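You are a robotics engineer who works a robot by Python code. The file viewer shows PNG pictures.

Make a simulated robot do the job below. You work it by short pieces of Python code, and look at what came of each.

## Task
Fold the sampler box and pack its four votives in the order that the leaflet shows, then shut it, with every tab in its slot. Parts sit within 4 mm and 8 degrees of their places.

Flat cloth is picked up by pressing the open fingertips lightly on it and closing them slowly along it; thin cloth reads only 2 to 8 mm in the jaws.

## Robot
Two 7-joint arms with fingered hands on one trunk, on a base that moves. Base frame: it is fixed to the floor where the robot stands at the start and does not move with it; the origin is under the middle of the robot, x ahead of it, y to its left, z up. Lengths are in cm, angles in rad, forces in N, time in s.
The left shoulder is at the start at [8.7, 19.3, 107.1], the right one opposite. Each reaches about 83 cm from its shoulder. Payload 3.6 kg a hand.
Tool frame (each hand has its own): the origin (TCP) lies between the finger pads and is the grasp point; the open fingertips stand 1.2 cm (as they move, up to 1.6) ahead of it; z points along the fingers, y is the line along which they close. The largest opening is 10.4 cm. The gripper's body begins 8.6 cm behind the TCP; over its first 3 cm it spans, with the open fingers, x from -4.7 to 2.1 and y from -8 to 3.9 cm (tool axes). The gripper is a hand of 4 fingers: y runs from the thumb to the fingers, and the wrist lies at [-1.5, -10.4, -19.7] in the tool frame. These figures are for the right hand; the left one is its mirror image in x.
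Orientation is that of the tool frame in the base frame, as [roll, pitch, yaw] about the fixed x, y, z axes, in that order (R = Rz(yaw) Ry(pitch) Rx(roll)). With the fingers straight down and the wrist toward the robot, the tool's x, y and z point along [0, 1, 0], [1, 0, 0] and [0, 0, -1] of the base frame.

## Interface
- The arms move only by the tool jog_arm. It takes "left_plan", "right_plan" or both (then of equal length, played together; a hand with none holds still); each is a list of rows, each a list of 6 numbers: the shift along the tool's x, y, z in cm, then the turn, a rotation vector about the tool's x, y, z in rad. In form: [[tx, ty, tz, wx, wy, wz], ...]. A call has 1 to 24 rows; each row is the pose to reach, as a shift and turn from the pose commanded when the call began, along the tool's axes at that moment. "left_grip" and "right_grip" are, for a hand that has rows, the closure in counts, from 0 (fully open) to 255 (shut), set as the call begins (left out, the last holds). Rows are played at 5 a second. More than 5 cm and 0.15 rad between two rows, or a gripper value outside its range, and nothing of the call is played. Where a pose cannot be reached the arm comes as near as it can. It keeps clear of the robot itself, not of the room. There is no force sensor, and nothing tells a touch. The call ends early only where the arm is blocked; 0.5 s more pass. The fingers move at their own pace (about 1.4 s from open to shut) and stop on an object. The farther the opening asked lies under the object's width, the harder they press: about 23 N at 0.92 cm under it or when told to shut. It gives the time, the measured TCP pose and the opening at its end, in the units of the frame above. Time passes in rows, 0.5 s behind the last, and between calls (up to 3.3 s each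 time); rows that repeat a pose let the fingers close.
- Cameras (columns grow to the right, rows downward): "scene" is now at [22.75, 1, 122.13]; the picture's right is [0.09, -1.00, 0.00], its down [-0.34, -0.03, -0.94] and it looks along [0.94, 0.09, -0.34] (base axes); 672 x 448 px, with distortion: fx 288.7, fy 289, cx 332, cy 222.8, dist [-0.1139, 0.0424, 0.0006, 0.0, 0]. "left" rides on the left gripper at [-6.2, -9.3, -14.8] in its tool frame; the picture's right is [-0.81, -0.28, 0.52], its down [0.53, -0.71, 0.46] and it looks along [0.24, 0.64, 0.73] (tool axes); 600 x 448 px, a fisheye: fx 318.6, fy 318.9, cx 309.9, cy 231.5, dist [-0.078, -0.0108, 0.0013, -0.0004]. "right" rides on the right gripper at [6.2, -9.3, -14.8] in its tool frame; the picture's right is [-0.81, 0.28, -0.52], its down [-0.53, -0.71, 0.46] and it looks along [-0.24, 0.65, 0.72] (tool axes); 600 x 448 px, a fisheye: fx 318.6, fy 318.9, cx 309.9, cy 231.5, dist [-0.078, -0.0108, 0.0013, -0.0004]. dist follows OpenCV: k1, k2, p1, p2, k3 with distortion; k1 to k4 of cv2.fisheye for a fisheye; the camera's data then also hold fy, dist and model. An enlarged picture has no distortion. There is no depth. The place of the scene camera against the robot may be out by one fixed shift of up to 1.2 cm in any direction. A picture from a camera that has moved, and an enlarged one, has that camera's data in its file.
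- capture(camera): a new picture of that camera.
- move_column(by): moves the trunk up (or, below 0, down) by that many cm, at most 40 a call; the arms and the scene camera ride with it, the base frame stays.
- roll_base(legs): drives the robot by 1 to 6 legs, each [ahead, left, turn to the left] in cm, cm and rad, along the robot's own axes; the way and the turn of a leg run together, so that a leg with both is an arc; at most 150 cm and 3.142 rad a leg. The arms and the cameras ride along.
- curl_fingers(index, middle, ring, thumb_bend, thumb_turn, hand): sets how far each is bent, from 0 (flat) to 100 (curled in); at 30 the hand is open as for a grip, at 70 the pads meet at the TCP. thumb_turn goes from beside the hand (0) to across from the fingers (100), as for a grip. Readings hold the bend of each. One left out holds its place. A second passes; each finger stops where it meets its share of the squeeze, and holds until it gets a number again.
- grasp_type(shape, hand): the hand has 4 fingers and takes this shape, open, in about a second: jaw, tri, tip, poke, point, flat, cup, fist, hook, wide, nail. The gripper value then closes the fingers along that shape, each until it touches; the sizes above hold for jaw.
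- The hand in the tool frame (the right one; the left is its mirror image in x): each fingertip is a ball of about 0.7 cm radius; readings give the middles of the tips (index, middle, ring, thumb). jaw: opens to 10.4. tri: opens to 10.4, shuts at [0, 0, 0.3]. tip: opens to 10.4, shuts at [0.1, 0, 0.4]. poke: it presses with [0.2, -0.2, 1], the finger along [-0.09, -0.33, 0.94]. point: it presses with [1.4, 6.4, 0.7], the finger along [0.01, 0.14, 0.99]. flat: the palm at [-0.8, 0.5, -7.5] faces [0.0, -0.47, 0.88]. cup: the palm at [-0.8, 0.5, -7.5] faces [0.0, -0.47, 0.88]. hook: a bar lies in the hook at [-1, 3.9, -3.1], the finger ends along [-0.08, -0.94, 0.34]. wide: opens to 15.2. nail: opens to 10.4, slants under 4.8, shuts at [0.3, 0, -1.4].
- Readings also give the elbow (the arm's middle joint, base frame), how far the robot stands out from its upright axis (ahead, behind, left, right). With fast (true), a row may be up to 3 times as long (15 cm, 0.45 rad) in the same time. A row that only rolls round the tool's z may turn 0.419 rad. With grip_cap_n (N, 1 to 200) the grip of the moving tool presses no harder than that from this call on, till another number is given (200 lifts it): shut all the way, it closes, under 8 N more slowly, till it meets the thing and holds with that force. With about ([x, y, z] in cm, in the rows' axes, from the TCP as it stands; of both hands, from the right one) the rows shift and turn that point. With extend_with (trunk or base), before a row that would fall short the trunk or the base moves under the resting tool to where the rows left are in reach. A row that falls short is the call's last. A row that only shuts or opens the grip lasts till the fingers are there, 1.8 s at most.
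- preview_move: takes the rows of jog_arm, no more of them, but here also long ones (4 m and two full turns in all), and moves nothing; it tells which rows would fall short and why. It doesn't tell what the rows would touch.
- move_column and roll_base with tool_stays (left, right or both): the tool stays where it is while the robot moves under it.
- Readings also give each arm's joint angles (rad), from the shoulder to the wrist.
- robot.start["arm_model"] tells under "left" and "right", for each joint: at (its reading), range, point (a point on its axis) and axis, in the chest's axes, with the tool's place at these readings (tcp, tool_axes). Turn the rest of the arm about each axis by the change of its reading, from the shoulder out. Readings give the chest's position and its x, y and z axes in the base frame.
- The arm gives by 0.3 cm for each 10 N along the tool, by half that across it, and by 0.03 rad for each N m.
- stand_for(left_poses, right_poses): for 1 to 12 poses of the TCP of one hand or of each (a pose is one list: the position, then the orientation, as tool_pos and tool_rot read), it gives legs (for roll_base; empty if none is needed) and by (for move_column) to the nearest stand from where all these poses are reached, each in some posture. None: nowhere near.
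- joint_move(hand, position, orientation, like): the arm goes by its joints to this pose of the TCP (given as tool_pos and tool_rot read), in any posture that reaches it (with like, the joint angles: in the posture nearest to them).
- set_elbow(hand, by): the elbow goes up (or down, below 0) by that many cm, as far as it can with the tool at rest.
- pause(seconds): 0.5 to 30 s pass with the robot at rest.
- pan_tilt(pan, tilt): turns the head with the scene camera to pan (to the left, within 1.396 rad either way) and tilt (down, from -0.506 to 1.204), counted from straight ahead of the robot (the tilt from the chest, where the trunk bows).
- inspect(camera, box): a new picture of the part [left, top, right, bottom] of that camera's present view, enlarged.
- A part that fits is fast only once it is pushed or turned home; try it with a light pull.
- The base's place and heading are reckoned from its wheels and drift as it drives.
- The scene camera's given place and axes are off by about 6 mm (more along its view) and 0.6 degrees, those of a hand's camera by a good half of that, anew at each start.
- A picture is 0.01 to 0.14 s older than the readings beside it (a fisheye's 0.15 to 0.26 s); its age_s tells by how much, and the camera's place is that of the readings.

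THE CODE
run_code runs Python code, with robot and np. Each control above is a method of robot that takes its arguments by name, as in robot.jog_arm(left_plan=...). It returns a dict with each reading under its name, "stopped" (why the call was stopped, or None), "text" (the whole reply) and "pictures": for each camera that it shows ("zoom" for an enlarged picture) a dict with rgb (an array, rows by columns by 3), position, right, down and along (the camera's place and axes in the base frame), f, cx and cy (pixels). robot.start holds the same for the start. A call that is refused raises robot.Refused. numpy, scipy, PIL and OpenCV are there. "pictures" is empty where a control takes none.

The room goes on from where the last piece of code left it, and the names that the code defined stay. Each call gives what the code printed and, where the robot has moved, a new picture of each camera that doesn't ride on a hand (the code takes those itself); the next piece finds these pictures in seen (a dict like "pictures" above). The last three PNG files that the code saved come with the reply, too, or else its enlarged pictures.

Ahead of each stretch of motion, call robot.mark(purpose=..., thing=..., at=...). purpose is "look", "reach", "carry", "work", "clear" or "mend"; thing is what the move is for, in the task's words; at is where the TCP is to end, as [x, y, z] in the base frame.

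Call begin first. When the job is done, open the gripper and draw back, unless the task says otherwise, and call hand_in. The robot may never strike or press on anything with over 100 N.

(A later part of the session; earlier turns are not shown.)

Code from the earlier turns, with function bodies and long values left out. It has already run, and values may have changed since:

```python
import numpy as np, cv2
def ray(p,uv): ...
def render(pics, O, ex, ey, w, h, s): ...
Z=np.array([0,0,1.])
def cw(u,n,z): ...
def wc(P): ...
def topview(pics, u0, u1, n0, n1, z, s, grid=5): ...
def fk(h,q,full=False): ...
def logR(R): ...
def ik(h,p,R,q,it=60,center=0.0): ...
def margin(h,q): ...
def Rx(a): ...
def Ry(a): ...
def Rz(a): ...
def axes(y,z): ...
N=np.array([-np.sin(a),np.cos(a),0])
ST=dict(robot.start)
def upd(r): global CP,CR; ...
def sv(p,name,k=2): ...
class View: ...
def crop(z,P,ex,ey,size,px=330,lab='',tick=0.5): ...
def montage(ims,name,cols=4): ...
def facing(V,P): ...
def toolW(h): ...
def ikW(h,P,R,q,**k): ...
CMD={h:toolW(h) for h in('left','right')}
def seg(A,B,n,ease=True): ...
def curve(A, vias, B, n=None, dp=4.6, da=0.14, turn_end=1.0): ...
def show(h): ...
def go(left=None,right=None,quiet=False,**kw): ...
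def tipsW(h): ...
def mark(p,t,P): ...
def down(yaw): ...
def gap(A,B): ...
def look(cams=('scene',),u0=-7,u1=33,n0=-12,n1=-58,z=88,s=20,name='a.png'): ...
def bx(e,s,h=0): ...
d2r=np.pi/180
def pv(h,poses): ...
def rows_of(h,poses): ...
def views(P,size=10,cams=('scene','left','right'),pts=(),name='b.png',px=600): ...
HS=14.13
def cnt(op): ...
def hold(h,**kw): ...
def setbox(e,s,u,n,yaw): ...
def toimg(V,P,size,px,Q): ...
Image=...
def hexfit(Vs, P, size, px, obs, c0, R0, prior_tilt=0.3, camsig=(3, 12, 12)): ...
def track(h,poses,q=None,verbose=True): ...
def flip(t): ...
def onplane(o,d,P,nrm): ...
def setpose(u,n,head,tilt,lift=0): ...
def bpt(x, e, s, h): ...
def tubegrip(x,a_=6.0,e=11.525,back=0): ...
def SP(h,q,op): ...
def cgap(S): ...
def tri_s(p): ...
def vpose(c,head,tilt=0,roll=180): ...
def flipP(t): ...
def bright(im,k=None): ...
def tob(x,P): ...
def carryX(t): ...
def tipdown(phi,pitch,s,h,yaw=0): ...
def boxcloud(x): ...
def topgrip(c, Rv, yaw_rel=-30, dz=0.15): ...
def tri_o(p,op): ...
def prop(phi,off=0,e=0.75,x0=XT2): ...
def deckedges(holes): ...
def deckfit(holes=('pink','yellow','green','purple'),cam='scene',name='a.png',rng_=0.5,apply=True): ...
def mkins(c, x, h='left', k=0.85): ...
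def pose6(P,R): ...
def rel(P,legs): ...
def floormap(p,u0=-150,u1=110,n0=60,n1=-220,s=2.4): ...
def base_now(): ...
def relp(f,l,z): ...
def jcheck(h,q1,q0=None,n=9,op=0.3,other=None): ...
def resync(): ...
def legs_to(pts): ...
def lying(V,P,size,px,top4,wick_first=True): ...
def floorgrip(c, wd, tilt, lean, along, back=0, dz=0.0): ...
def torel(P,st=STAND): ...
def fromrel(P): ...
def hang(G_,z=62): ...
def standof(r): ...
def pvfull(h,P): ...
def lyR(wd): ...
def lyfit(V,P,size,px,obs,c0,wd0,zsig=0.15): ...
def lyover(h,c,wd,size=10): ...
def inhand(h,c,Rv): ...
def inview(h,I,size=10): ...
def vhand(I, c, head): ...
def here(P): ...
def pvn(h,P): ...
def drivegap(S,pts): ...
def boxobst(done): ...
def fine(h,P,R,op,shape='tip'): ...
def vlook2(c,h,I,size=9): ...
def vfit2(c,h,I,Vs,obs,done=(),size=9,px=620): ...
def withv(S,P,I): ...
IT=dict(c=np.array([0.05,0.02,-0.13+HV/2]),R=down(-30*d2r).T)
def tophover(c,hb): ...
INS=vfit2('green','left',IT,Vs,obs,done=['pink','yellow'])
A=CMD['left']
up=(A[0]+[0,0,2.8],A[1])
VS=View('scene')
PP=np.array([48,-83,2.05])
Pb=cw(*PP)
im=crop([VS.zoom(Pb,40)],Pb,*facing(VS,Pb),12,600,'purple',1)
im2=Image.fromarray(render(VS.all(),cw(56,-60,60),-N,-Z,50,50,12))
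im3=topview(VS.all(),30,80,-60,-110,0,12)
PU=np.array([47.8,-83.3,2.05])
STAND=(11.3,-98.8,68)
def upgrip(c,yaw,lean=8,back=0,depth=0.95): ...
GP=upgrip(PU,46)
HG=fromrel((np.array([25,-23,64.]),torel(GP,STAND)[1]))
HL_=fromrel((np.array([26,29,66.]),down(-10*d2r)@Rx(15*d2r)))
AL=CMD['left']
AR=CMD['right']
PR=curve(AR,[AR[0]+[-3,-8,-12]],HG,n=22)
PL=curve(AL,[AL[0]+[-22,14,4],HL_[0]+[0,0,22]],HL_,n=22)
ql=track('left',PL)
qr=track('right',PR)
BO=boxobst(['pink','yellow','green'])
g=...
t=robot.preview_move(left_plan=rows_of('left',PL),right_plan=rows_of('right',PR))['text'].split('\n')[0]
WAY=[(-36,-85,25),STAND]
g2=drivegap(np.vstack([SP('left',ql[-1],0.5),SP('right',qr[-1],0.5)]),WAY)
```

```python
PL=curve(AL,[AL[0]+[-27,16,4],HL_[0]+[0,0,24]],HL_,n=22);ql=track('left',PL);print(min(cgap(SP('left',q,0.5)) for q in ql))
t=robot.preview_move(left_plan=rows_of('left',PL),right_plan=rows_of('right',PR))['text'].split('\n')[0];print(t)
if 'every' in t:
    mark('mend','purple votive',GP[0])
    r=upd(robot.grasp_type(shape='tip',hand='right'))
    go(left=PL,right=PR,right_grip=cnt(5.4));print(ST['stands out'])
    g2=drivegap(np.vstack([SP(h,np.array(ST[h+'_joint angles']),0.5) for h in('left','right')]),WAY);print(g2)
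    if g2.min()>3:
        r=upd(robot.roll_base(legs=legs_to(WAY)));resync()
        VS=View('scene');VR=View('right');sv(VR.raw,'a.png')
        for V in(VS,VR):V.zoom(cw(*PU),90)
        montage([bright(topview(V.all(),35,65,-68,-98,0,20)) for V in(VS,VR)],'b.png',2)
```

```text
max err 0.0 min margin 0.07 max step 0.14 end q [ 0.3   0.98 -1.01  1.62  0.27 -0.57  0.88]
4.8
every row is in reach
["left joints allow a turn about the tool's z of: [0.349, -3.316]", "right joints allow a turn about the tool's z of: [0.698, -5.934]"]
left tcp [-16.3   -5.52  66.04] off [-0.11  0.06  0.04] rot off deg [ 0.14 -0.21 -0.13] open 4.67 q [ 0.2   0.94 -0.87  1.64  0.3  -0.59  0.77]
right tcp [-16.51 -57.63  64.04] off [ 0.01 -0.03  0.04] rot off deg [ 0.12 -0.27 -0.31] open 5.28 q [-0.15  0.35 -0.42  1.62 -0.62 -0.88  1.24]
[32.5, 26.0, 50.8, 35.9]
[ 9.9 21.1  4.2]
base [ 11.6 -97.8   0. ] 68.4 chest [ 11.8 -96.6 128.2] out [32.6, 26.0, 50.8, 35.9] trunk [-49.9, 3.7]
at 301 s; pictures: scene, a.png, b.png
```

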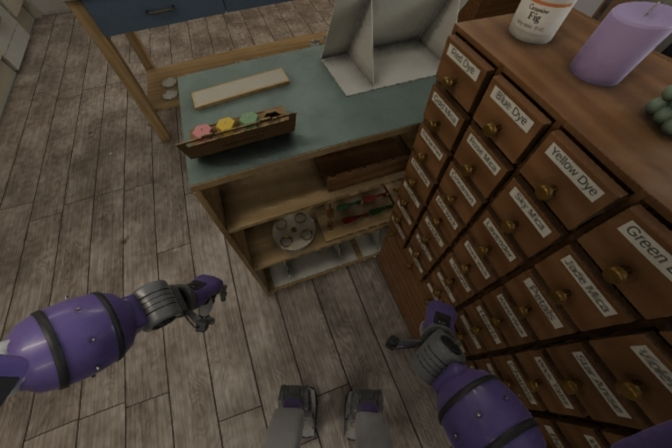

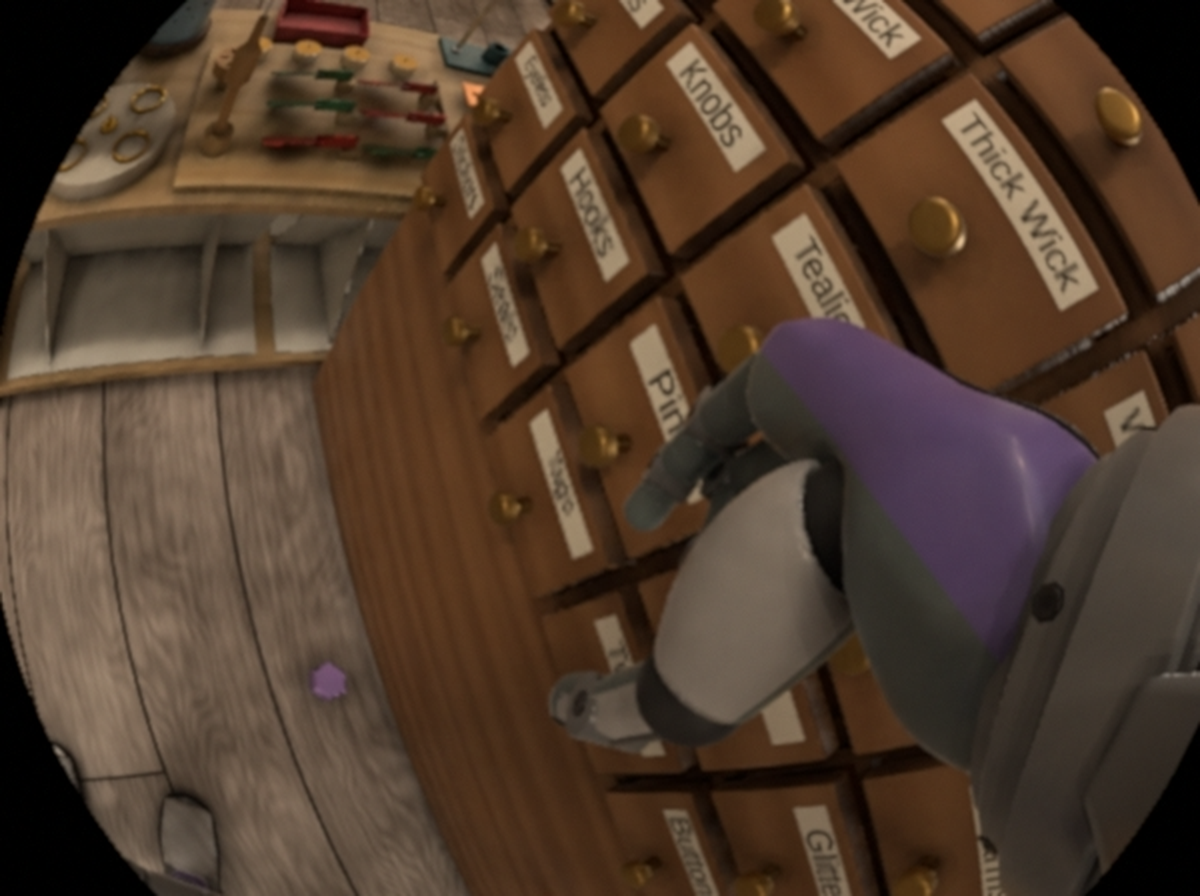

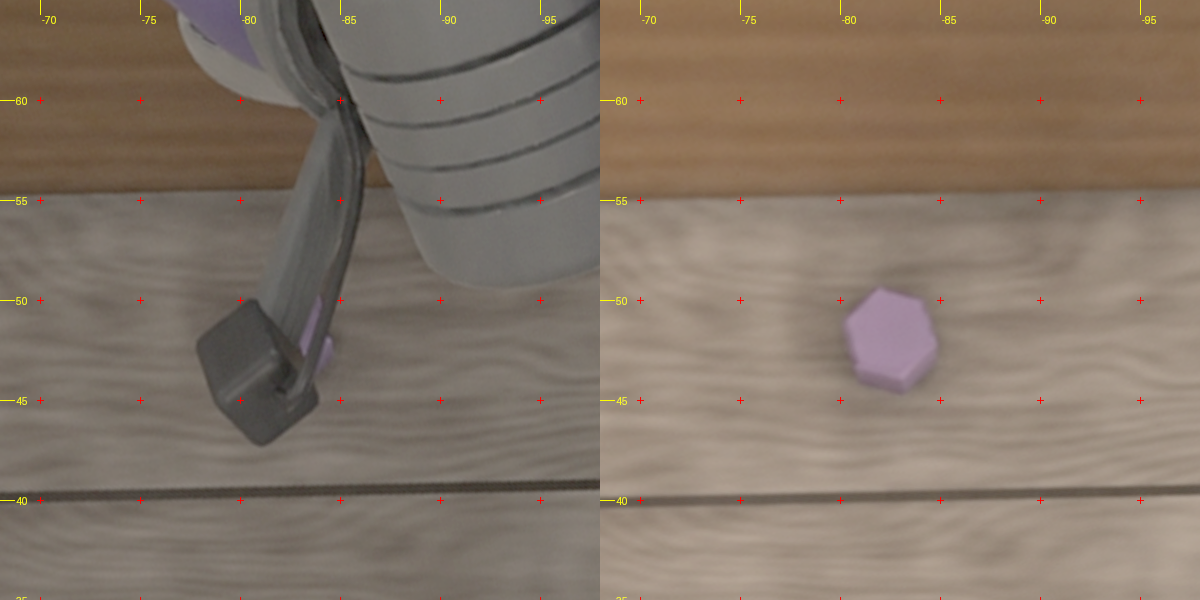

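```python
def tri2(r1,r2):
    (o1,d1),(o2,d2)=r1,r2;t=np.linalg.lstsq(np.c_[d1,-d2],o2-o1,rcond=None)[0];return (o1+d1*t[0]+o2+d2*t[1])/2,np.linalg.norm(o1+d1*t[0]-o2-d2*t[1])
def rayW(V,xy):
    o=wc(V.p['position']);return o,wc(V.p['position']+ray(V.p,[xy])[0])-o
ims=[]
for V in(VS,VR):
    V.zs=[]
    for n_ in(-68,-84):
        for z_ in(62,80):V.zoom(cw(53,n_,z_),110)
    ims.append(bright(Image.fromarray(render(V.all(),cw(52,-58,90),-N,-Z,36,40,16))))
montage(ims,'a.png',2)
print(wc(ST['right_elbow']),toolW('right')[0])
def chest_at(fw,z,pitch):
    B_,th=base_now();return B_+Rz(th)@[fw,0,z],Rz(th)@Ry(pitch*d2r)
q=np.array(ST['right_joint angles']);P,R=CMD['right']
for fw,z,pt in((5.2,118,25),(9.8,95.8,40.8),(14.8,79.2,47.6)):
    cp,cr=chest_at(fw,z,pt);Pz=P-[0,0,128.2-z];q,e=ik('right',cr.T@(Pz-cp),cr.T@R,q);pts=fk('right',q,True)[2];print(z,q,(cp+pts[[1,3,5]]@cr.T).round(1))
```

```text
[  35.49 -114.35   99.33] [ 41.95 -83.41  64.12]
118 [-0.1   0.34 -0.4   1.69 -0.7  -0.86  1.28] [[  32.1  -98.4  117.2]
 [  36.  -113.8   90.2]
 [  33.9  -90.2   73.6]]
95.8 [ 0.04  0.32 -0.36  1.74 -0.79 -0.81  1.33] [[  33.7  -94.4   94.5]
 [  35.9 -112.9   69.3]
 [  33.9  -90.2   51.4]]
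79.2 [ 0.04  0.3  -0.34  1.75 -0.93 -0.76  1.43] [[  35.4  -89.9   77.7]
 [  36.1 -111.1   54.7]
 [  33.9  -90.2   34.8]]
at 301 s; pictures: a.png
```

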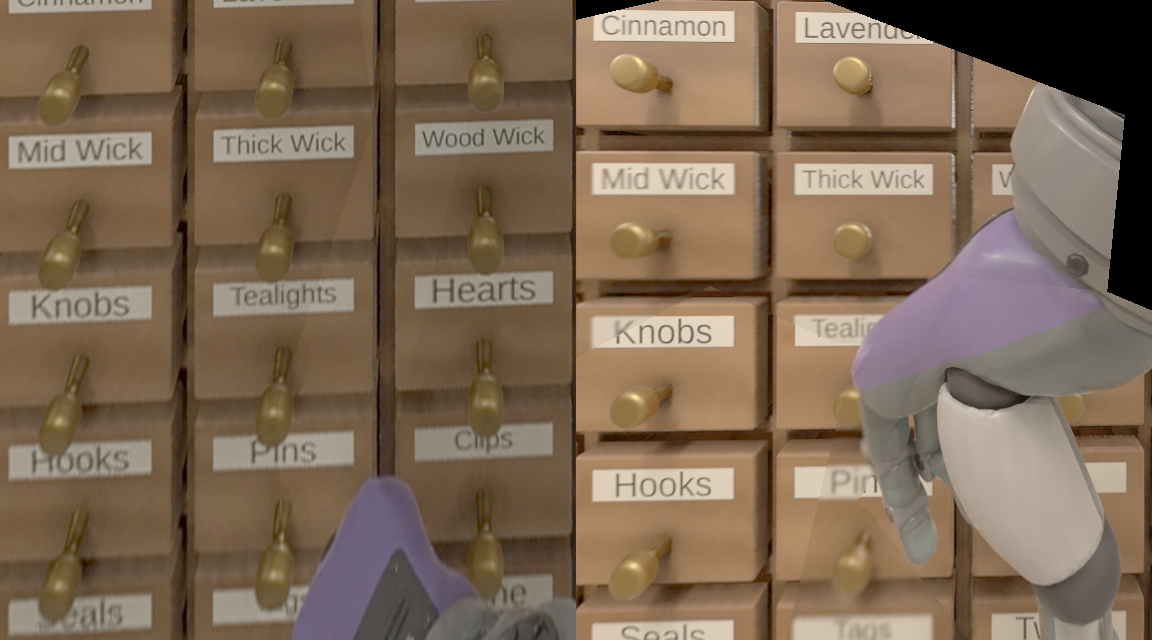

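```python
AR=CMD['right'];mark('reach','purple votive',GP[0])
go(right=seg(AR,(np.array([42.3,-78,62.]),AR[1]),3))
r=upd(robot.move_column(by=-40));resync();msg=[l for l in r['text'].split('\n') if 'hand' in l];print(msg,wc(ST['right_elbow']))
if not msg and not r['stopped']:
    r=upd(robot.move_column(by=round(ST['trunk travel left (down, up)'][0]+0.4,1)));resync();print([l for l in r['text'].split('\n') if 'hand' in l],wc(ST['right_elbow']))
show('right');show('left')
PU=np.array([47.7,-82.5,2.05]);Vs=views(PU,size=12,cams=('right',),name='a.png')
```

```text
["right joints allow a turn about the tool's z of: [0.524, -1.396]"]
right tcp [ 42.22 -78.18  61.8 ] off [-0.08 -0.18 -0.2 ] rot off deg [-0.12 -0.2  -0.05] open 5.28 q [ 0.02  0.26 -0.44  1.42 -0.62 -0.85  1.22]
base [ 11.6 -97.8   0. ] 68.4 chest [ 15.  -88.7  95.9] out [38.8, 29.8, 51.5, 33.1] trunk [-17.3, 36.3]
["right hand out of reach, approached as far as the arm can: row 1 (row 1: the arm would meet the robot's body; short by 7.4 cm and 0.0 rad)"] [  35.7  -107.92   66.28]
right tcp [ 42.3  -78.07  29.44] off [0. 0. 0.] rot off deg [0. 0. 0.] open 5.28 q [ 0.23  0.26 -0.39  1.58 -0.75 -0.82  1.28]
left tcp [ -5.95 -63.38  33.57] off [0. 0. 0.] rot off deg [0. 0. 0.] open 4.67 q [ 0.27  0.95 -0.63  1.79  0.07 -0.57  0.85]
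at 307 s; pictures: scene, a.png
```

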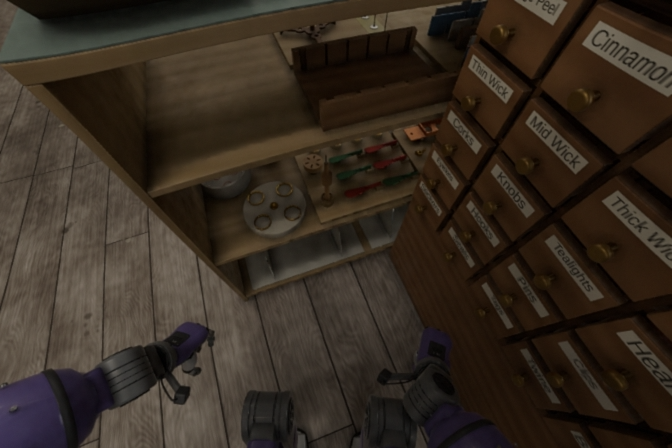

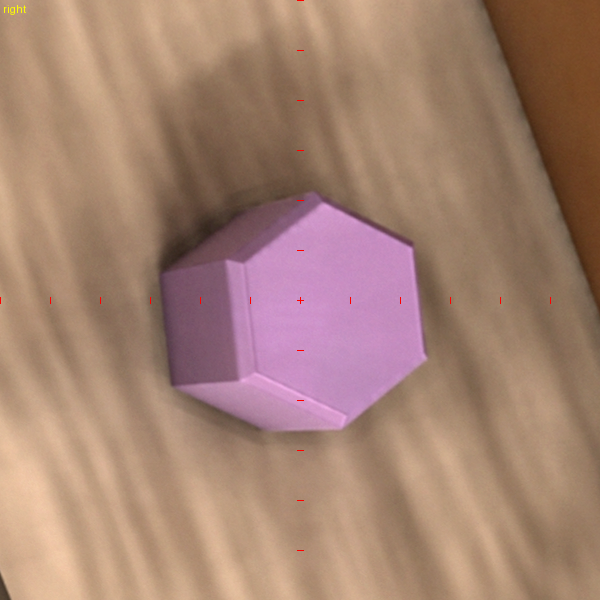

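```python
obs=[(0,'t',xy) for xy in[(314,192),(226,259),(238,382),(341,430)]]+[(0,'T',xy) for xy in[(322,201),(412,245),(426,356),(347,416),(255,372),(245,264)]]+[(0,'b',xy) for xy in[(162,274),(173,385),(265,431)]]
cU,RU=hexfit(Vs,PU,12,600,obs,PU,Rz(16*d2r),prior_tilt=0.003,camsig=(1,))
AR=CMD['right'];R2=(np.array([45.3,-77,26.]),AR[1]@Ry(3*d2r));S=fine('right',*R2,5.3);print((S[:,0]+S[:,3]).max(),(S[S[:,2]+S[:,3]>40][:,[0,3]].sum(1)).max())
go(right=seg(AR,R2,3))
r=upd(robot.move_column(by=-15.5));resync();print([l for l in r['text'].split('\n') if 'hand' in l],wc(ST['right_elbow']));show('right')
```

```text
cost 6.3 c [ 47.32 -82.7    2.29] axis [ 0. -0.  1.] corner dir [ 0.97  0.26 -0.  ] 14.971961848870558 cam [-0.02 -0.02]
[[ 2.  0.  1.  1.  1. -0. -3. -1. -1. -3. -1.  0.  5.]
 [-1. -0. -1. -0.  1.  3. -3.  1.  1. -1. -1.  1.  1.]]
50.28579242263465 46.84857708435768
["right joints allow a turn about the tool's z of: [0.349, -5.934]"]
right tcp [ 45.34 -76.72  25.92] off [ 0.04  0.28 -0.08] rot off deg [-0.14  0.02 -0.19] open 5.28 q [ 0.33  0.28 -0.35  1.38 -0.73 -0.65  1.36]
base [ 11.6 -97.8   0. ] 68.4 chest [ 16.6 -84.3  79.8] out [44.0, 29.2, 48.4, 33.6] trunk [-1.8, 51.8]
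[] [  37.69 -104.81   51.  ]
right tcp [ 45.47 -76.99  10.55] off [0. 0. 0.] rot off deg [0. 0. 0.] open 5.28 q [ 0.31  0.28 -0.33  1.46 -0.82 -0.63  1.41]
at 310 s; pictures: scene
```

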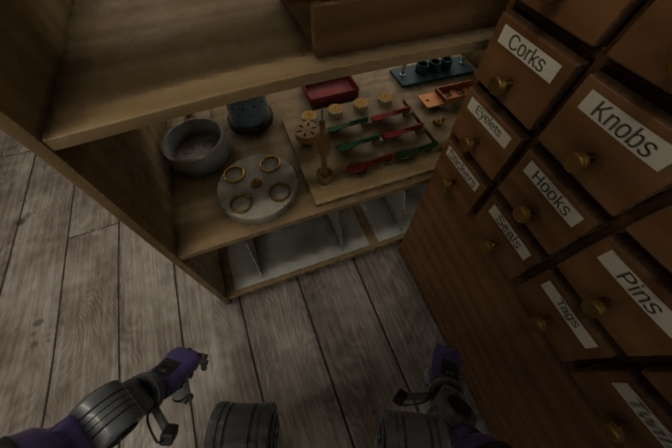

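```python
PU=np.array([47.4,-82.7,2.05]);GP=upgrip(PU,45,lean=5);GPp=upgrip(PU,45,lean=5,back=3.3)
AR=CMD['right'];PR=curve(AR,[GPp[0]+[0,0,2.5]],GPp,n=5);t1=pv('right',PR+[GP]);print(t1);S=fine('right',*GP,5.3);print((S[:,0]+S[:,3]).max())
if 'every' in t1:
    go(right=PR);Vs=views(PU,size=10,cams=('right',),name='a.png',pts=[PU+Rz(t)@[2.3,0,z] for t in (15+60*np.arange(6))*d2r for z in(1.8,-1.9)]+list(tipsW('right')[[0,3]]))
```

```text
every row is in reach
52.42153758744219
["right joints allow a turn about the tool's z of: [0.175, -5.76]"]
right tcp [ 47.03 -82.34   6.65] off [-0.19  0.09 -0.16] rot off deg [0.16 0.03 0.22] open 5.28 q [ 0.29  0.24 -0.23  1.25 -1.1  -0.44  1.69]
at 312 s; pictures: scene, a.png
```

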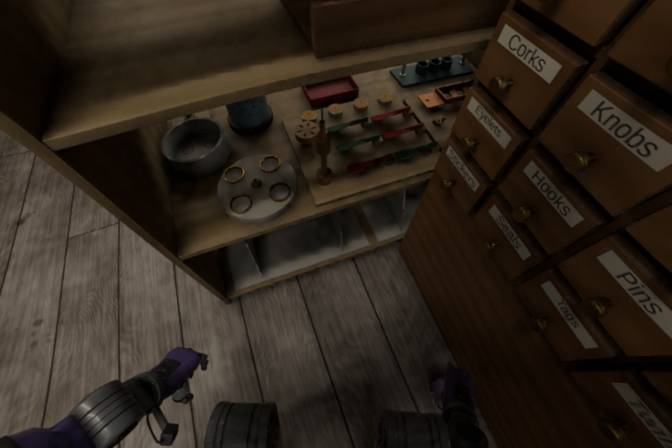

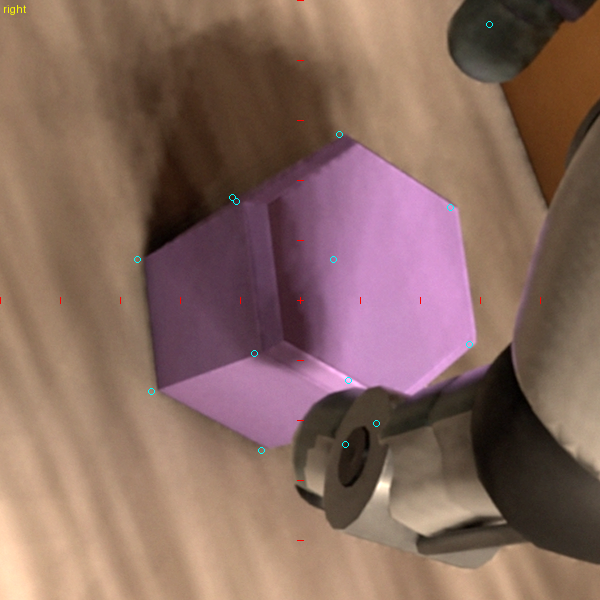

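```python
PU=PU+[0.1,-0.05,0];GP=upgrip(PU,45,lean=5)
go(right=seg(CMD['right'],GP,4))
hold('right',right_grip=255,grip_cap_n=10)
IP=inhand('right',PU,Rz(15*d2r)@Rx(np.pi));print(IP)
if 3.1<ST['right_opening']<3.9:
    mark('carry','purple votive',[20,-31,93])
    R2=(np.array([45.3,-77,11.]),R2[1]);go(right=curve(GP,[GP[0]+[0,0,5]],R2,n=5));print(ST['right_fingertips'])
inview('right',IP).save('a.png')
```

```text
["right joints allow a turn about the tool's z of: [0.349, -1.222]"]
right tcp [ 47.35 -82.69   3.47] off [-0.17 -0.   -0.05] rot off deg [0.07 0.12 0.15] open 5.28 q [ 0.4   0.21 -0.23  1.   -1.39 -0.39  1.98]
right tcp [ 47.34 -82.71   3.46] off [-0.18 -0.03 -0.06] rot off deg [0.08 0.03 0.16] open 3.41 q [ 0.4   0.21 -0.23  1.   -1.39 -0.39  1.98]
[[0.03, 2.34, 0.43], [-0.82, -0.37, -5.2], [-2.44, -0.79, -6.05], [-0.04, -2.58, 0.34]] 314.4
{'c': array([ 0.1 , -0.06,  1.47]), 'R': array([[-0.5 , -0.86,  0.09],
       [ 0.87, -0.5 , -0.  ],
       [ 0.04,  0.08,  1.  ]])}
["right joints allow a turn about the tool's z of: [0.0, -5.76]"]
right tcp [ 45.16 -76.85  10.8 ] off [-0.14  0.15 -0.2 ] rot off deg [ 0.15  0.07 -0.06] open 3.35 q [ 0.3   0.26 -0.3   1.48 -0.82 -0.62  1.39]
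[[0.03, 2.34, 0.43], [-0.93, -0.25, -5.84], [-2.57, -0.53, -6.47], [-0.04, -2.58, 0.34]]
at 316 s; pictures: scene, a.png
```

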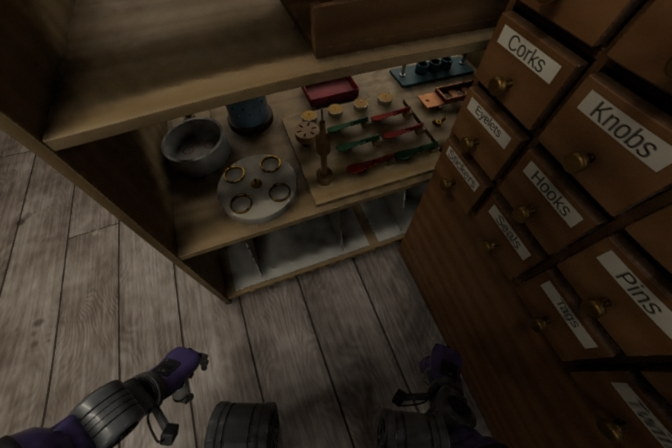

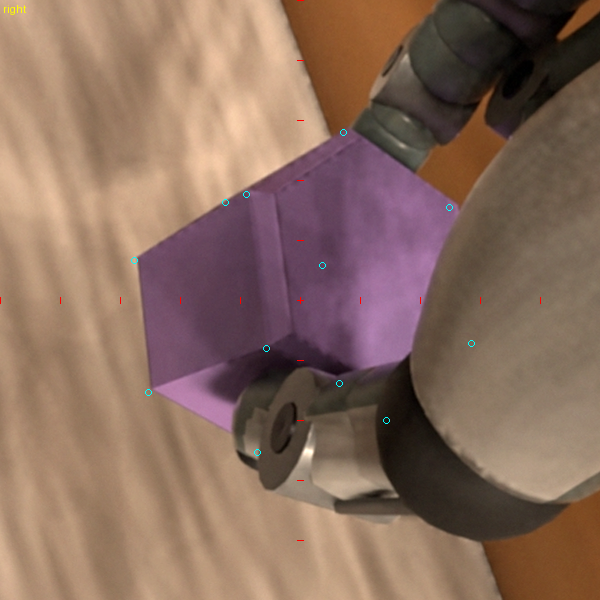

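```python
r=upd(robot.move_column(by=16.5));resync();msg=[l for l in r['text'].split('\n') if 'hand' in l];print(msg)
AR=CMD['right'];R3=(np.array([42.0,-76.5,31.]),AR[1]@Ry(-3*d2r));P3=seg(AR,R3,3);t1=pv('right',P3);print(t1)
if 'every' in t1 and not r['stopped']:
    go(right=P3)
    r=upd(robot.move_column(by=round(ST['trunk travel left (down, up)'][1]-3.6,1)));resync();print([l for l in r['text'].split('\n') if 'hand' in l]);show('right');show('left')
inview('right',IP).save('a.png')
```

```text
base [ 11.6 -97.8   0. ] 68.4 chest [ 15.  -88.7  96.4] out [38.5, 29.8, 46.7, 33.3] trunk [-18.3, 35.3]
[]
every row is in reach
["right joints allow a turn about the tool's z of: [0.175, -1.92]"]
right tcp [ 41.95 -76.51  30.97] off [-0.05 -0.01 -0.03] rot off deg [ 0.05  0.46 -0.07] open 3.35 q [ 0.23  0.23 -0.36  1.61 -0.73 -0.83  1.21]
base [ 11.6 -97.8   0. ] 68.4 chest [ 11.8 -96.6 128.1] out [36.2, 26.0, 45.8, 32.2] trunk [-50.0, 3.6]
[]
right tcp [ 41.83 -76.64  62.66] off [0. 0. 0.] rot off deg [0. 0. 0.] open 3.35 q [ 0.04  0.23 -0.42  1.44 -0.61 -0.87  1.17]
left tcp [ -6.13 -63.43  66.25] off [0. 0. 0.] rot off deg [0. 0. 0.] open 4.67 q [-0.07  0.69 -0.35  1.65  0.42 -0.72  0.25]
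at 324 s; pictures: scene, a.png
```

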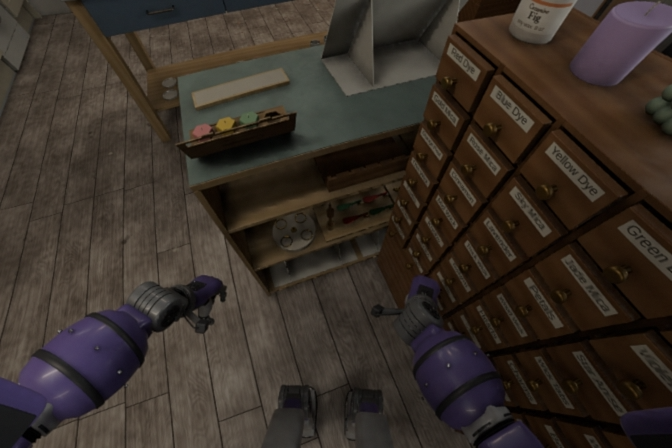

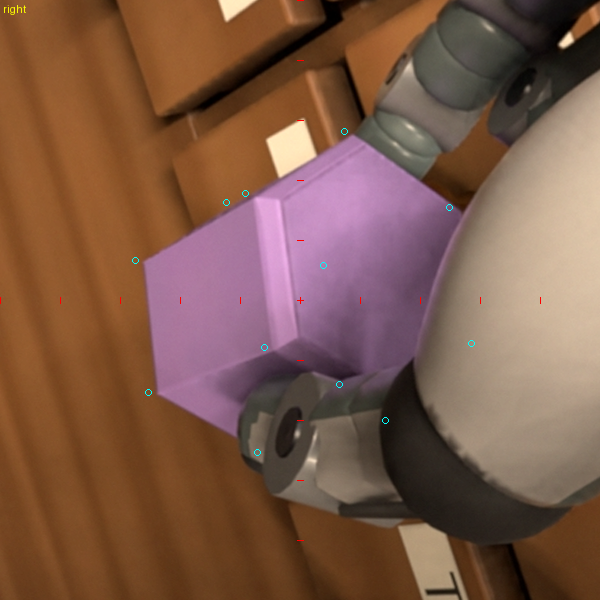

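```python
HOME=(-41.5,-34.3,0);WAY=[(-36,-85,25),HOME]
S=np.vstack([SP(h,np.array(ST[h+'_joint angles']),0.5) for h in('left','right')]);g2=drivegap(S,WAY);print(g2)
if g2.min()>3:
    r=upd(robot.roll_base(legs=legs_to(WAY)));resync()
    look(('scene',),u0=-8,u1=30,n0=-18,n1=-48,z=90.53,s=24,name='b.png')
def axial(c,head,elev,roll):
    w=Rz(head*d2r)@Ry(-elev*d2r)@[1,0,0];Rr=axes([1,0,0],w)@Rz(roll*d2r)   # frame: z = wick direction, y = right hand's closing line
    Rv=Rr@Rz(60*d2r);R=Rv@IP['R'].T
    return (np.array(c)-R@IP['c'],R),Rv
HC=np.array([1.0,-24,101.])
for head,elev in((90,0),(80,0),(75,15)):
  for roll in(-30,0,30):
    Pr,Rv=axial(HC,head,elev,roll);AR=CMD['right'];qr=track('right',curve(AR,[AR[0]+[0,0,25]],Pr),verbose=False);e=ikW('right',*Pr,qr[-1])[1]
    row=[]
    for yr in(-150,-90,-30,30,90,150):
        Pl=topgrip(HC,Rv,yaw_rel=yr)
        if Pl[1][0,1]<0.2 or abs(Pl[1][:,1]@Pr[1][:,1])>0.8:continue
        AL=CMD['left'];ql=track('left',curve(AL,[AL[0]+[0,0,25]],Pl),verbose=False);el=ikW('left',*Pl,ql[-1])[1];row.append((yr,Pl[1][:,1].round(1),round(el,2),round(margin('left',ql[-1]),2),ql[-1].round(1)))
    print(head,elev,roll,Pr[1][:,1].round(1),round(e,2),round(margin('right',qr[-1]),2),qr[-1].round(1),row)
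```

```text
[ 7.6 19.1  7.4]
base [-42.5 -35.5   0. ] 0.3 chest [-41.2 -35.8 128. ] out [36.3, 26.0, 45.8, 32.2] trunk [-49.8, 3.8]
90 0 -30 [ 0. -0.  1.] 0.0 0.62 [ 0.8  0.2 -0.9  1.  -0.1  1.3  0.9] [(30, array([ 0.9, -0. ,  0.5]), np.float64(0.0), np.float64(0.6), array([ 0.3,  0.2,  0.2,  1.5,  2.1, -1.2, -0.5])), (90, array([ 0.9, -0. , -0.5]), np.float64(0.0), np.float64(0.66), array([ 0.2,  0.6, -0. ,  1.9,  1.6, -0.9,  0.9]))]
90 0 0 [ 0.5 -0.   0.9] 0.0 0.72 [ 0.7  0.3 -0.9  1.3 -0.   0.8  1.2] [(30, array([ 1., -0.,  0.]), np.float64(0.0), np.float64(0.74), array([ 0.2,  0.3,  0.1,  1.7,  1.8, -1. ,  0.2])), (90, array([ 0.5, -0. , -0.9]), np.float64(0.0), np.float64(0.68), array([ 0.5,  0.9, -0.3,  1.8,  1.7, -1. ,  1.5]))]
90 0 30 [ 0.9 -0.   0.5] 0.0 0.87 [ 0.7  0.5 -1.   1.6  0.4  0.3  1.2] [(30, array([ 0.9, -0. , -0.5]), np.float64(0.0), np.float64(0.66), array([ 0.2,  0.6, -0. ,  1.9,  1.6, -0.9,  0.9]))]
80 0 -30 [ 0. -0.  1.] 0.0 0.64 [ 0.7  0.2 -0.8  1.2 -0.1  1.1  0.8] [(30, array([ 0.9, -0.2,  0.5]), np.float64(0.0), np.float64(0.61), array([ 0.5,  0.3,  0.1,  1.3,  2.1, -1.4, -0.5])), (90, array([ 0.9, -0.2, -0.5]), np.float64(0.0), np.float64(0.82), array([ 0.4,  0.6, -0.1,  1.7,  1.8, -1.1,  0.8]))]
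80 0 0 [ 0.5 -0.1  0.9] 0.0 0.67 [ 0.5  0.3 -0.7  1.5 -0.   0.7  1.1] [(30, array([ 1. , -0.2,  0. ]), np.float64(0.0), np.float64(0.79), array([ 0.4,  0.4,  0.1,  1.6,  1.9, -1.2,  0.1])), (90, array([ 0.5, -0.1, -0.9]), np.float64(0.0), np.float64(0.84), array([ 0.6,  0.9, -0.4,  1.7,  1.8, -1.2,  1.3]))]
80 0 30 [ 0.9 -0.2  0.5] 0.0 0.72 [ 0.4  0.3 -0.7  1.7  0.2  0.2  1.2] [(30, array([ 0.9, -0.2, -0.5]), np.float64(0.0), np.float64(0.82), array([ 0.4,  0.6, -0.1,  1.7,  1.8, -1.1,  0.8]))]
75 15 -30 [-0.  -0.3  1. ] 0.0 0.52 [ 0.7  0.1 -1.   0.9  0.2  1.4  0.5] [(30, array([ 0.8, -0.3,  0.4]), np.float64(0.0), np.float64(0.67), array([ 0.5,  0.4,  0. ,  1.4,  2. , -1.3, -0.4])), (90, array([ 0.8, -0.1, -0.5]), np.float64(0.0), np.float64(0.73), array([ 0.6,  0.9, -0.4,  1.8,  1.7, -1.1,  0.9]))]
75 15 0 [ 0.5 -0.4  0.8] 0.0 0.57 [ 0.5  0.2 -0.9  1.3  0.3  1.   0.8] [(30, array([ 1. , -0.2, -0.1]), np.float64(0.0), np.float64(0.84), array([ 0.4,  0.6, -0.1,  1.7,  1.8, -1.1,  0.2])), (90, array([ 0.5,  0.1, -0.9]), np.float64(0.0), np.float64(0.78), array([ 1. ,  1. , -0.8,  1.7,  1.8, -1.2,  1.5]))]
75 15 30 [ 0.8 -0.3  0.4] 0.0 0.6 [ 0.4  0.2 -0.8  1.6  0.4  0.5  1.1] [(30, array([ 0.8, -0.1, -0.5]), np.float64(0.0), np.float64(0.73), array([ 0.6,  0.9, -0.4,  1.8,  1.7, -1.1,  0.9]))]
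at 333 s; pictures: scene, b.png
```

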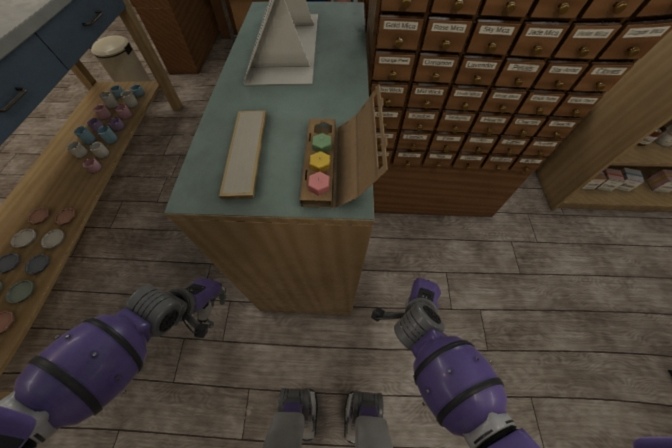

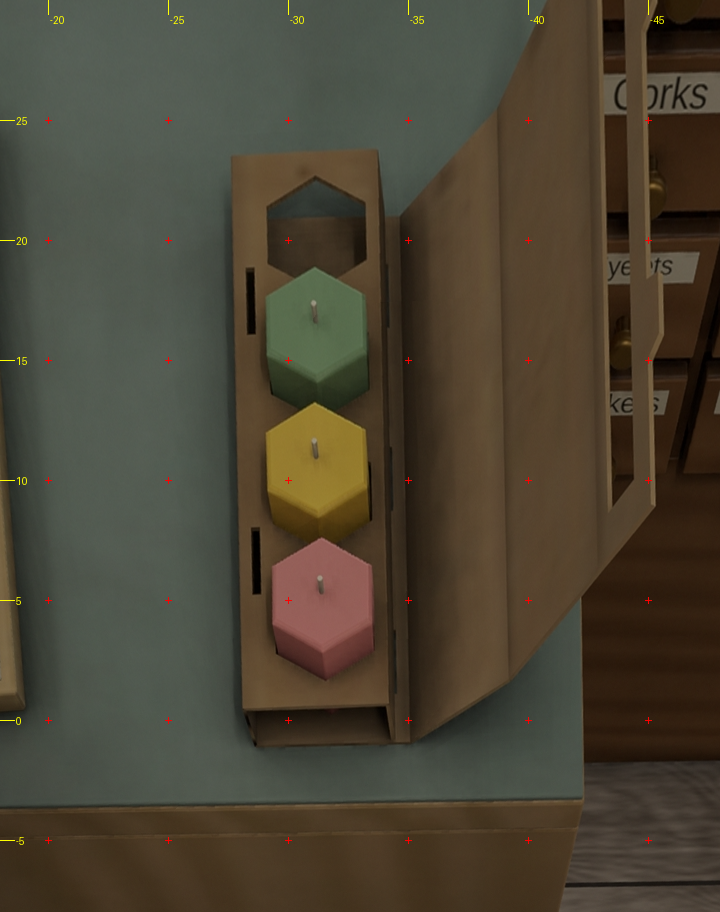

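```python
setbox(19.66,HS,20.3,-31.15,1.3);deckfit(holes=('purple',),rng_=0.1,apply=False)
BO=boxobst(['pink','yellow','green']);BC=BO
HC=np.array([1.0,-22,102.5]);Pr,RvH=axial(HC,82,0,15);Pl=topgrip(HC,RvH,yaw_rel=30);Plp=(Pl[0]-Pl[1]@[0,0,3.6],Pl[1])
AR=CMD['right'];AL=CMD['left']
PR=curve(AR,[AR[0]+[2,0,32],Pr[0]+[-12,-10,3]],Pr,n=20);PL=curve(AL,[AL[0]+[2,0,32],Plp[0]+[-10,10,3]],Plp,n=20);ql=track('left',PL);qr=track('right',PR)
print([round(max(np.linalg.norm(logR(p[1].T@q[1])) for p,q in zip(X,X[1:])),3) for X in(PL,PR)],[round(max(np.linalg.norm(p[0]-q[0]) for p,q in zip(X,X[1:])),1) for X in(PL,PR)])
g=[min(cgap(SP('left',q,0.5)) for q in ql),min(gap(SP('left',q,0.5),BO)[0] for q in ql),min(cgap(SP('right',q,0.4)) for q in qr),min(gap(SP('right',q,0.4),BO)[0] for q in qr),min(gap(fine('left',*l,5.2),withv(fine('right',*r_,3.9),r_,IP))[0] for l,r_ in zip(PL,PR))];print(g)
t=robot.preview_move(left_plan=rows_of('left',PL),right_plan=rows_of('right',PR))['text'].split('\n')[0];print(t)
if 'every' in t and min(g[:4])>2.5 and g[4]>1:
    mark('carry','purple votive',Pr[0])
    go(left=PL,right=PR,left_grip=cnt(5.3));print(ST['left_fingertips'],ST['right_fingertips'])
    Vs=views(HC,size=10,name='b.png',pts=[HC+RvH@[2.3*np.cos(t),2.3*np.sin(t),z] for t in np.arange(6)*np.pi/3 for z in(1.9,-1.8)])
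```

```text
shift [-0.01 -0.19  0.97] yaw 1.3 e0 front [  0.57 -28.15  88.12]
max err 0.0 min margin 0.15 max step 0.59 end q [ 0.36  0.56  0.11  1.59  1.88 -1.21  0.45]
max err 0.0 min margin 0.05 max step 0.16 end q [ 0.5   0.29 -0.81  1.62  0.13  0.4   1.11]
[np.float64(0.097), np.float64(0.114)] [np.float64(3.6), np.float64(3.9)]
[np.float64(5.2), np.float64(12.2), np.float64(6.4), np.float64(2.4), np.float64(2.5)]
every row is in reach
at 333 s; pictures: scene, a.png
```

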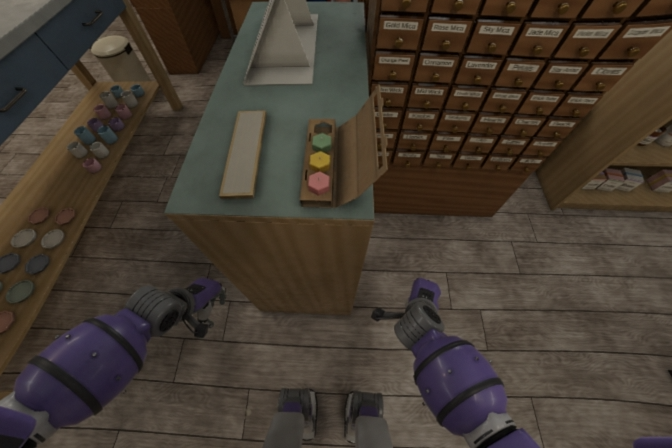

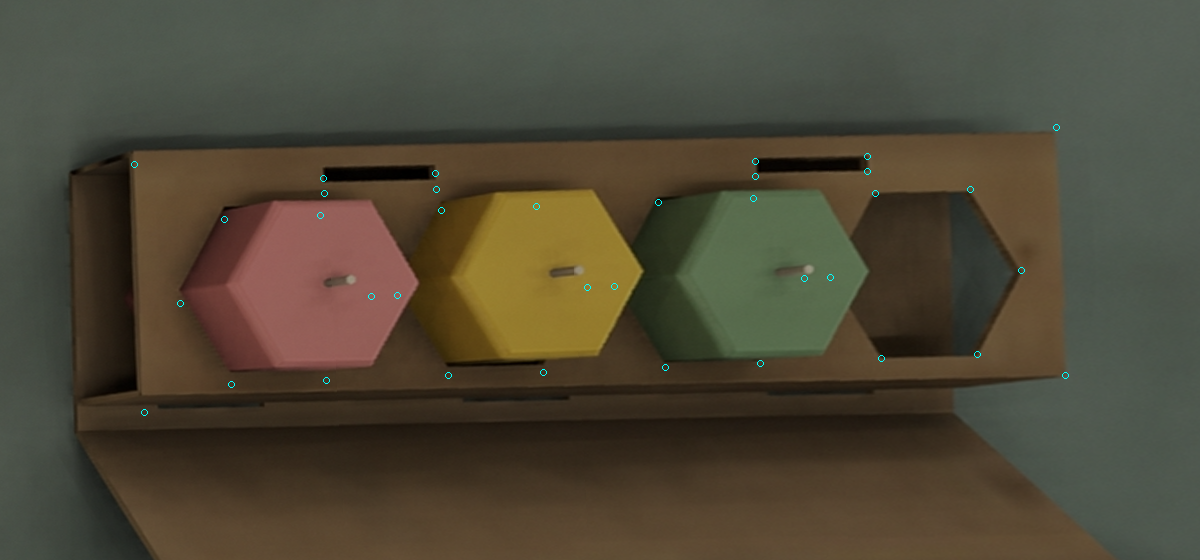

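```python
setbox(19.66,HS,20.28,-31.18,1.2)
HC=np.array([0.2,-21,103]);Pr,RvH=axial(HC,82,0,15);Pl=topgrip(HC,RvH,yaw_rel=30);Plp=(Pl[0]-Pl[1]@[0,0,3.6],Pl[1])
PR=curve(AR,[AR[0]+[3,0,30],Pr[0]+[-11,-10,2]],Pr,n=20);PL=curve(AL,[AL[0]+[4,3,30],Plp[0]+[-9,12,2]],Plp,n=20);ql=track('left',PL);qr=track('right',PR)
g=[min(cgap(SP('left',q,0.5)) for q in ql),min(gap(SP('left',q,0.5),BO)[0] for q in ql),min(cgap(SP('right',q,0.4)) for q in qr),min(gap(SP('right',q,0.4),BO)[0] for q in qr),min(gap(fine('left',*l,5.2),withv(fine('right',*r_,3.9),r_,IP))[0] for l,r_ in zip(PL,PR))];print(g)
t=robot.preview_move(left_plan=rows_of('left',PL),right_plan=rows_of('right',PR))['text'].split('\n')[0];print(t)
if 'every' in t and min(g[:4])>2.5 and g[4]>1:
    mark('carry','purple votive',Pr[0])
    go(left=PL,right=PR,left_grip=cnt(5.3));print(ST['left_fingertips'],ST['right_fingertips'])
    Vs=views(HC,size=10,name='b.png',pts=[HC+RvH@[2.3*np.cos(t),2.3*np.sin(t),z] for t in np.arange(6)*np.pi/3 for z in(1.9,-1.8)])
```

```text
max err 0.0 min margin 0.13 max step 0.62 end q [ 0.33  0.57  0.14  1.61  1.9  -1.23  0.45]
max err 0.0 min margin 0.08 max step 0.15 end q [ 0.48  0.27 -0.81  1.64  0.11  0.37  1.1 ]
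[np.float64(4.1), np.float64(13.3), np.float64(6.2), np.float64(2.2), np.float64(2.5)]
every row is in reach
at 333 s; pictures: scene
```

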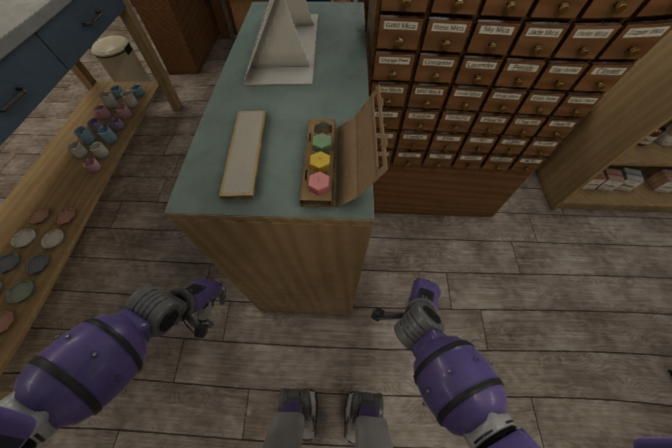

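```python
PR=curve(AR,[AR[0]+[0,2,34],Pr[0]+[-14,-5,4]],Pr,n=20);qr=track('right',PR)
gr=np.array([gap(withv(fine('right',*r_,3.9),r_,IP),BO)[0] for r_ in PR]);print(gr,min(gap(SP('right',q,0.4)[17:],BO)[0] for q in qr))
g4=min(gap(fine('left',*l,5.2),withv(fine('right',*r_,3.9),r_,IP))[0] for l,r_ in zip(PL,PR));print(g4)
t=robot.preview_move(left_plan=rows_of('left',PL),right_plan=rows_of('right',PR))['text'].split('\n')[0];print(t)
if 'every' in t and gr.min()>2.5 and g4>1:
    mark('carry','purple votive',Pr[0])
    go(left=PL,right=PR,left_grip=cnt(5.3));print(ST['left_fingertips'],ST['right_fingertips'])
    Vs=views(HC,size=10,name='b.png',pts=[HC+RvH@[2.3*np.cos(t),2.3*np.sin(t),z] for t in np.arange(6)*np.pi/3 for z in(1.9,-1.8)])
```

```text
max err 0.087 min margin 0.0 max step 0.18 end q [ 0.46  0.26 -0.79  1.64  0.04  0.37  1.16]
[19.5 19.1 19.1 18.  16.2 14.2 11.5  9.1  7.4  7.   7.8  9.1  9.2  9.3  9.5  9.1  8.6  7.5  6.4  4.8] 6.4
2.5
right hand would fall short: row 9, 10, 11 (row 9: joint 4 at its end (1 is at the shoulder); short by 0.8 cm and 0.017 rad; another posture of the arm reaches the last pose; with extend_with the robot looks for a place from which the rows are in reach)
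at 333 s; pictures: scene
```

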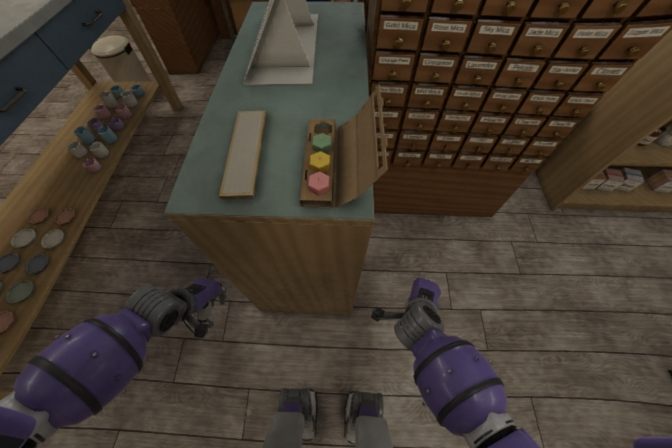

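```python
PR=curve(AR,[AR[0]+[3,2,28],Pr[0]+[-12,-6,2]],Pr,n=20);qr=track('right',PR)
gr=np.array([gap(withv(fine('right',*r_,3.9),r_,IP),BO)[0] for r_ in PR]);print(gr,min(gap(SP('right',q,0.4)[17:],BO)[0] for q in qr))
g4=min(gap(fine('left',*l,5.2),withv(fine('right',*r_,3.9),r_,IP))[0] for l,r_ in zip(PL,PR));print(g4)
t=robot.preview_move(left_plan=rows_of('left',PL),right_plan=rows_of('right',PR))['text'].split('\n')[0];print(t)
if 'every' in t and gr.min()>2.5 and g4>1:
    mark('carry','purple votive',Pr[0])
    go(left=PL,right=PR,left_grip=cnt(5.3));print(ST['left_fingertips'],ST['right_fingertips'])
    Vs=views(HC,size=10,name='b.png',pts=[HC+RvH@[2.3*np.cos(t),2.3*np.sin(t),z] for t in np.arange(6)*np.pi/3 for z in(1.9,-1.8)])
```

```text
max err 0.0 min margin 0.1 max step 0.14 end q [ 0.47  0.26 -0.8   1.64  0.07  0.37  1.14]
[19.5 19.  18.6 18.3 16.3 14.4 11.8  8.9  6.4  5.   5.3  6.8  6.8  7.3  7.9  7.9  7.8  7.   6.2  4.8] 6.4
2.5
every row is in reach
["left joints allow a turn about the tool's z of: [1.571, -2.094]", "right joints allow a turn about the tool's z of: [1.047, -4.712]"]
left tcp [  1.28 -15.48 103.04] off [0.28 0.08 0.05] rot off deg [ 0.08 -0.19 -0.28] open 5.13 q [ 0.34  0.83 -0.12  1.6   2.21 -1.    0.3 ]
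right tcp [ -0.24 -22.51 103.  ] off [-0.25 -0.05 -0.07] rot off deg [0.18 0.09 0.15] open 3.33 q [ 0.47  0.26 -0.8   1.66  0.09  0.37  1.12]
[[0.05, 3.33, 0.44], [0.94, -0.39, -4.75], [2.52, -0.71, -5.49], [0.04, -3.37, 0.3]] [[0.03, 2.34, 0.43], [-0.93, -0.25, -5.84], [-2.57, -0.53, -6.47], [0.1, -2.51, 0.27]]
at 337 s; pictures: scene, b.png
```

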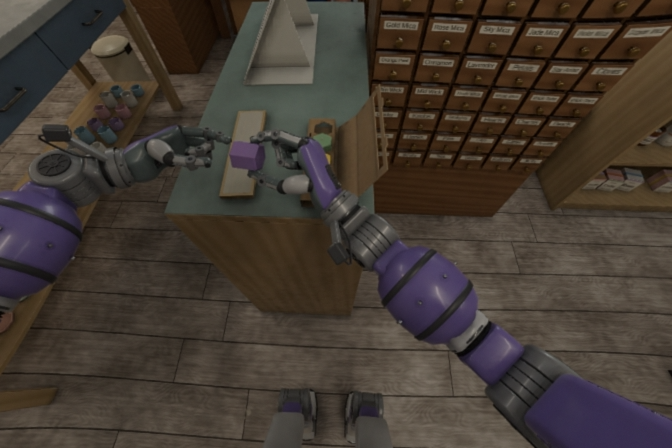

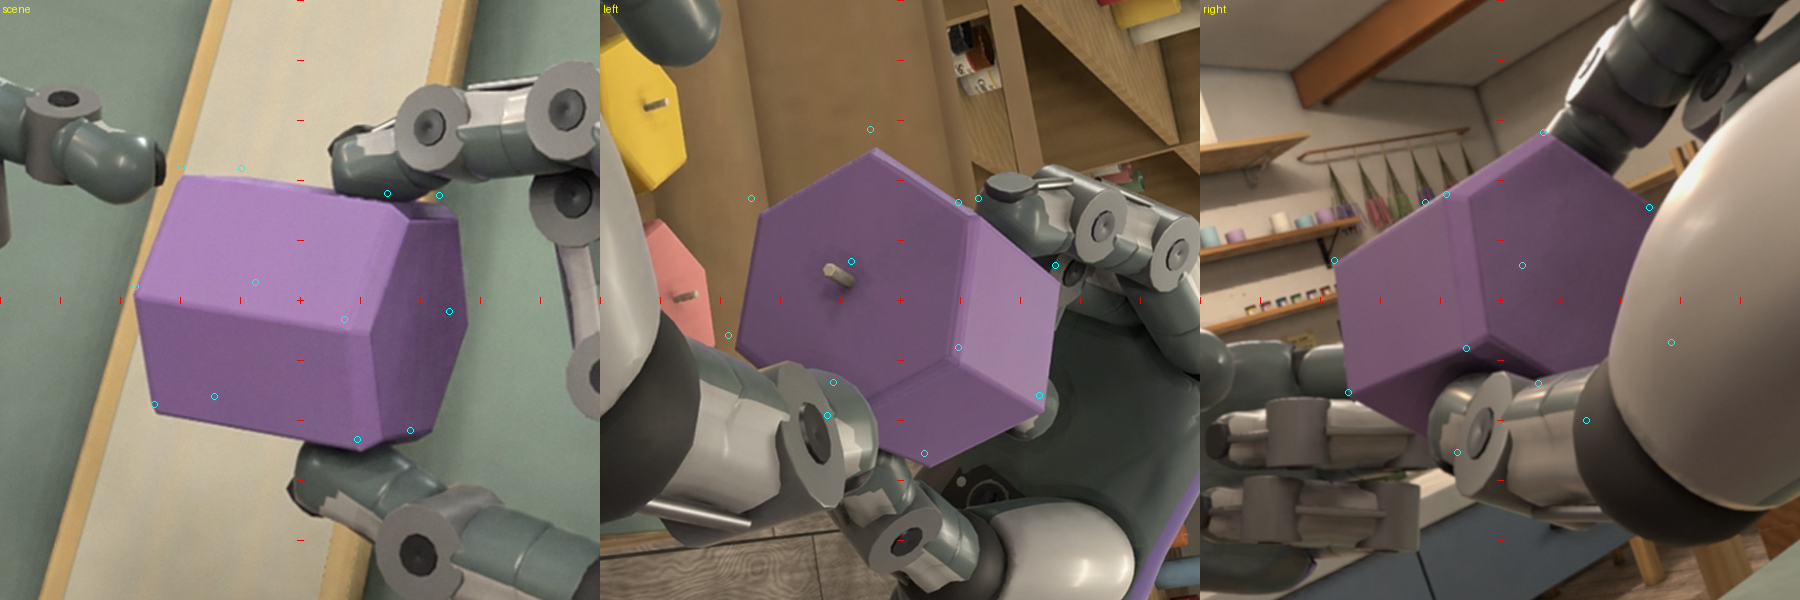

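```python
obs=[(0,'t',xy) for xy in[(181,177),(135,296),(155,413)]]+[(0,'b',xy) for xy in[(391,201),(349,331),(359,451)]]+[(0,'B',xy) for xy in[(458,220),(468,323),(432,431),(372,333)]]+[(1,'t',xy) for xy in[(277,148),(378,216),(358,365),(160,215),(136,349)]]+[(1,'b',xy) for xy in[(460,282),(444,411),(330,467)]]+[(2,'t',(135,266)),(2,'t',(148,393)),(2,'b',(248,192)),(2,'b',(268,345))]
cH,RH_=hexfit(Vs,HC,10,600,obs,HC,RvH,camsig=(4,8,10))
Pc,Rc=CMD['left'];print(toimg(Vs[0],cw(*HC),10,600,[tipsW('left')[0],Pc+Rc@ST['left_fingertips'][0]]))
Pc,Rc=CMD['right'];print(toimg(Vs[0],cw(*HC),10,600,[tipsW('right')[0],Pc+Rc@ST['right_fingertips'][0]]))
GLp=topgrip(cH,RH_,yaw_rel=30);print(GLp[0]-Pl[0],np.degrees(logR(GLp[1]@Pl[1].T)))
```

```text
cost 29.6 c [ -0.   -21.21 102.98] axis [ 0.15  0.99 -0.02] corner dir [ 0.95 -0.14  0.26] -8.415535663311761 cam [-3.07 -0.39 -1.96  1.13  1.57 -1.76]
[[11. 10. 11.  0. -2.  4. -2. -2. -1. -4. -0.  4.  3. -0. -0. -1. -1. -2.  2.  5. -4. -2.]
 [-0.  3.  3.  2. -1. -1. -1. -0. -1. -2. -0.  0. -1.  0.  2. -1. -0.  1. -6.  1. -0.  2.]]
[[125.82 155.95]
 [125.64 168.93]]
[[374.02 177.93]
 [373.75 164.37]]
[-0.18 -0.21 -0.05] [-1.1  -0.19 -0.7 ]
at 337 s; pictures: none, as the robot has not moved
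```

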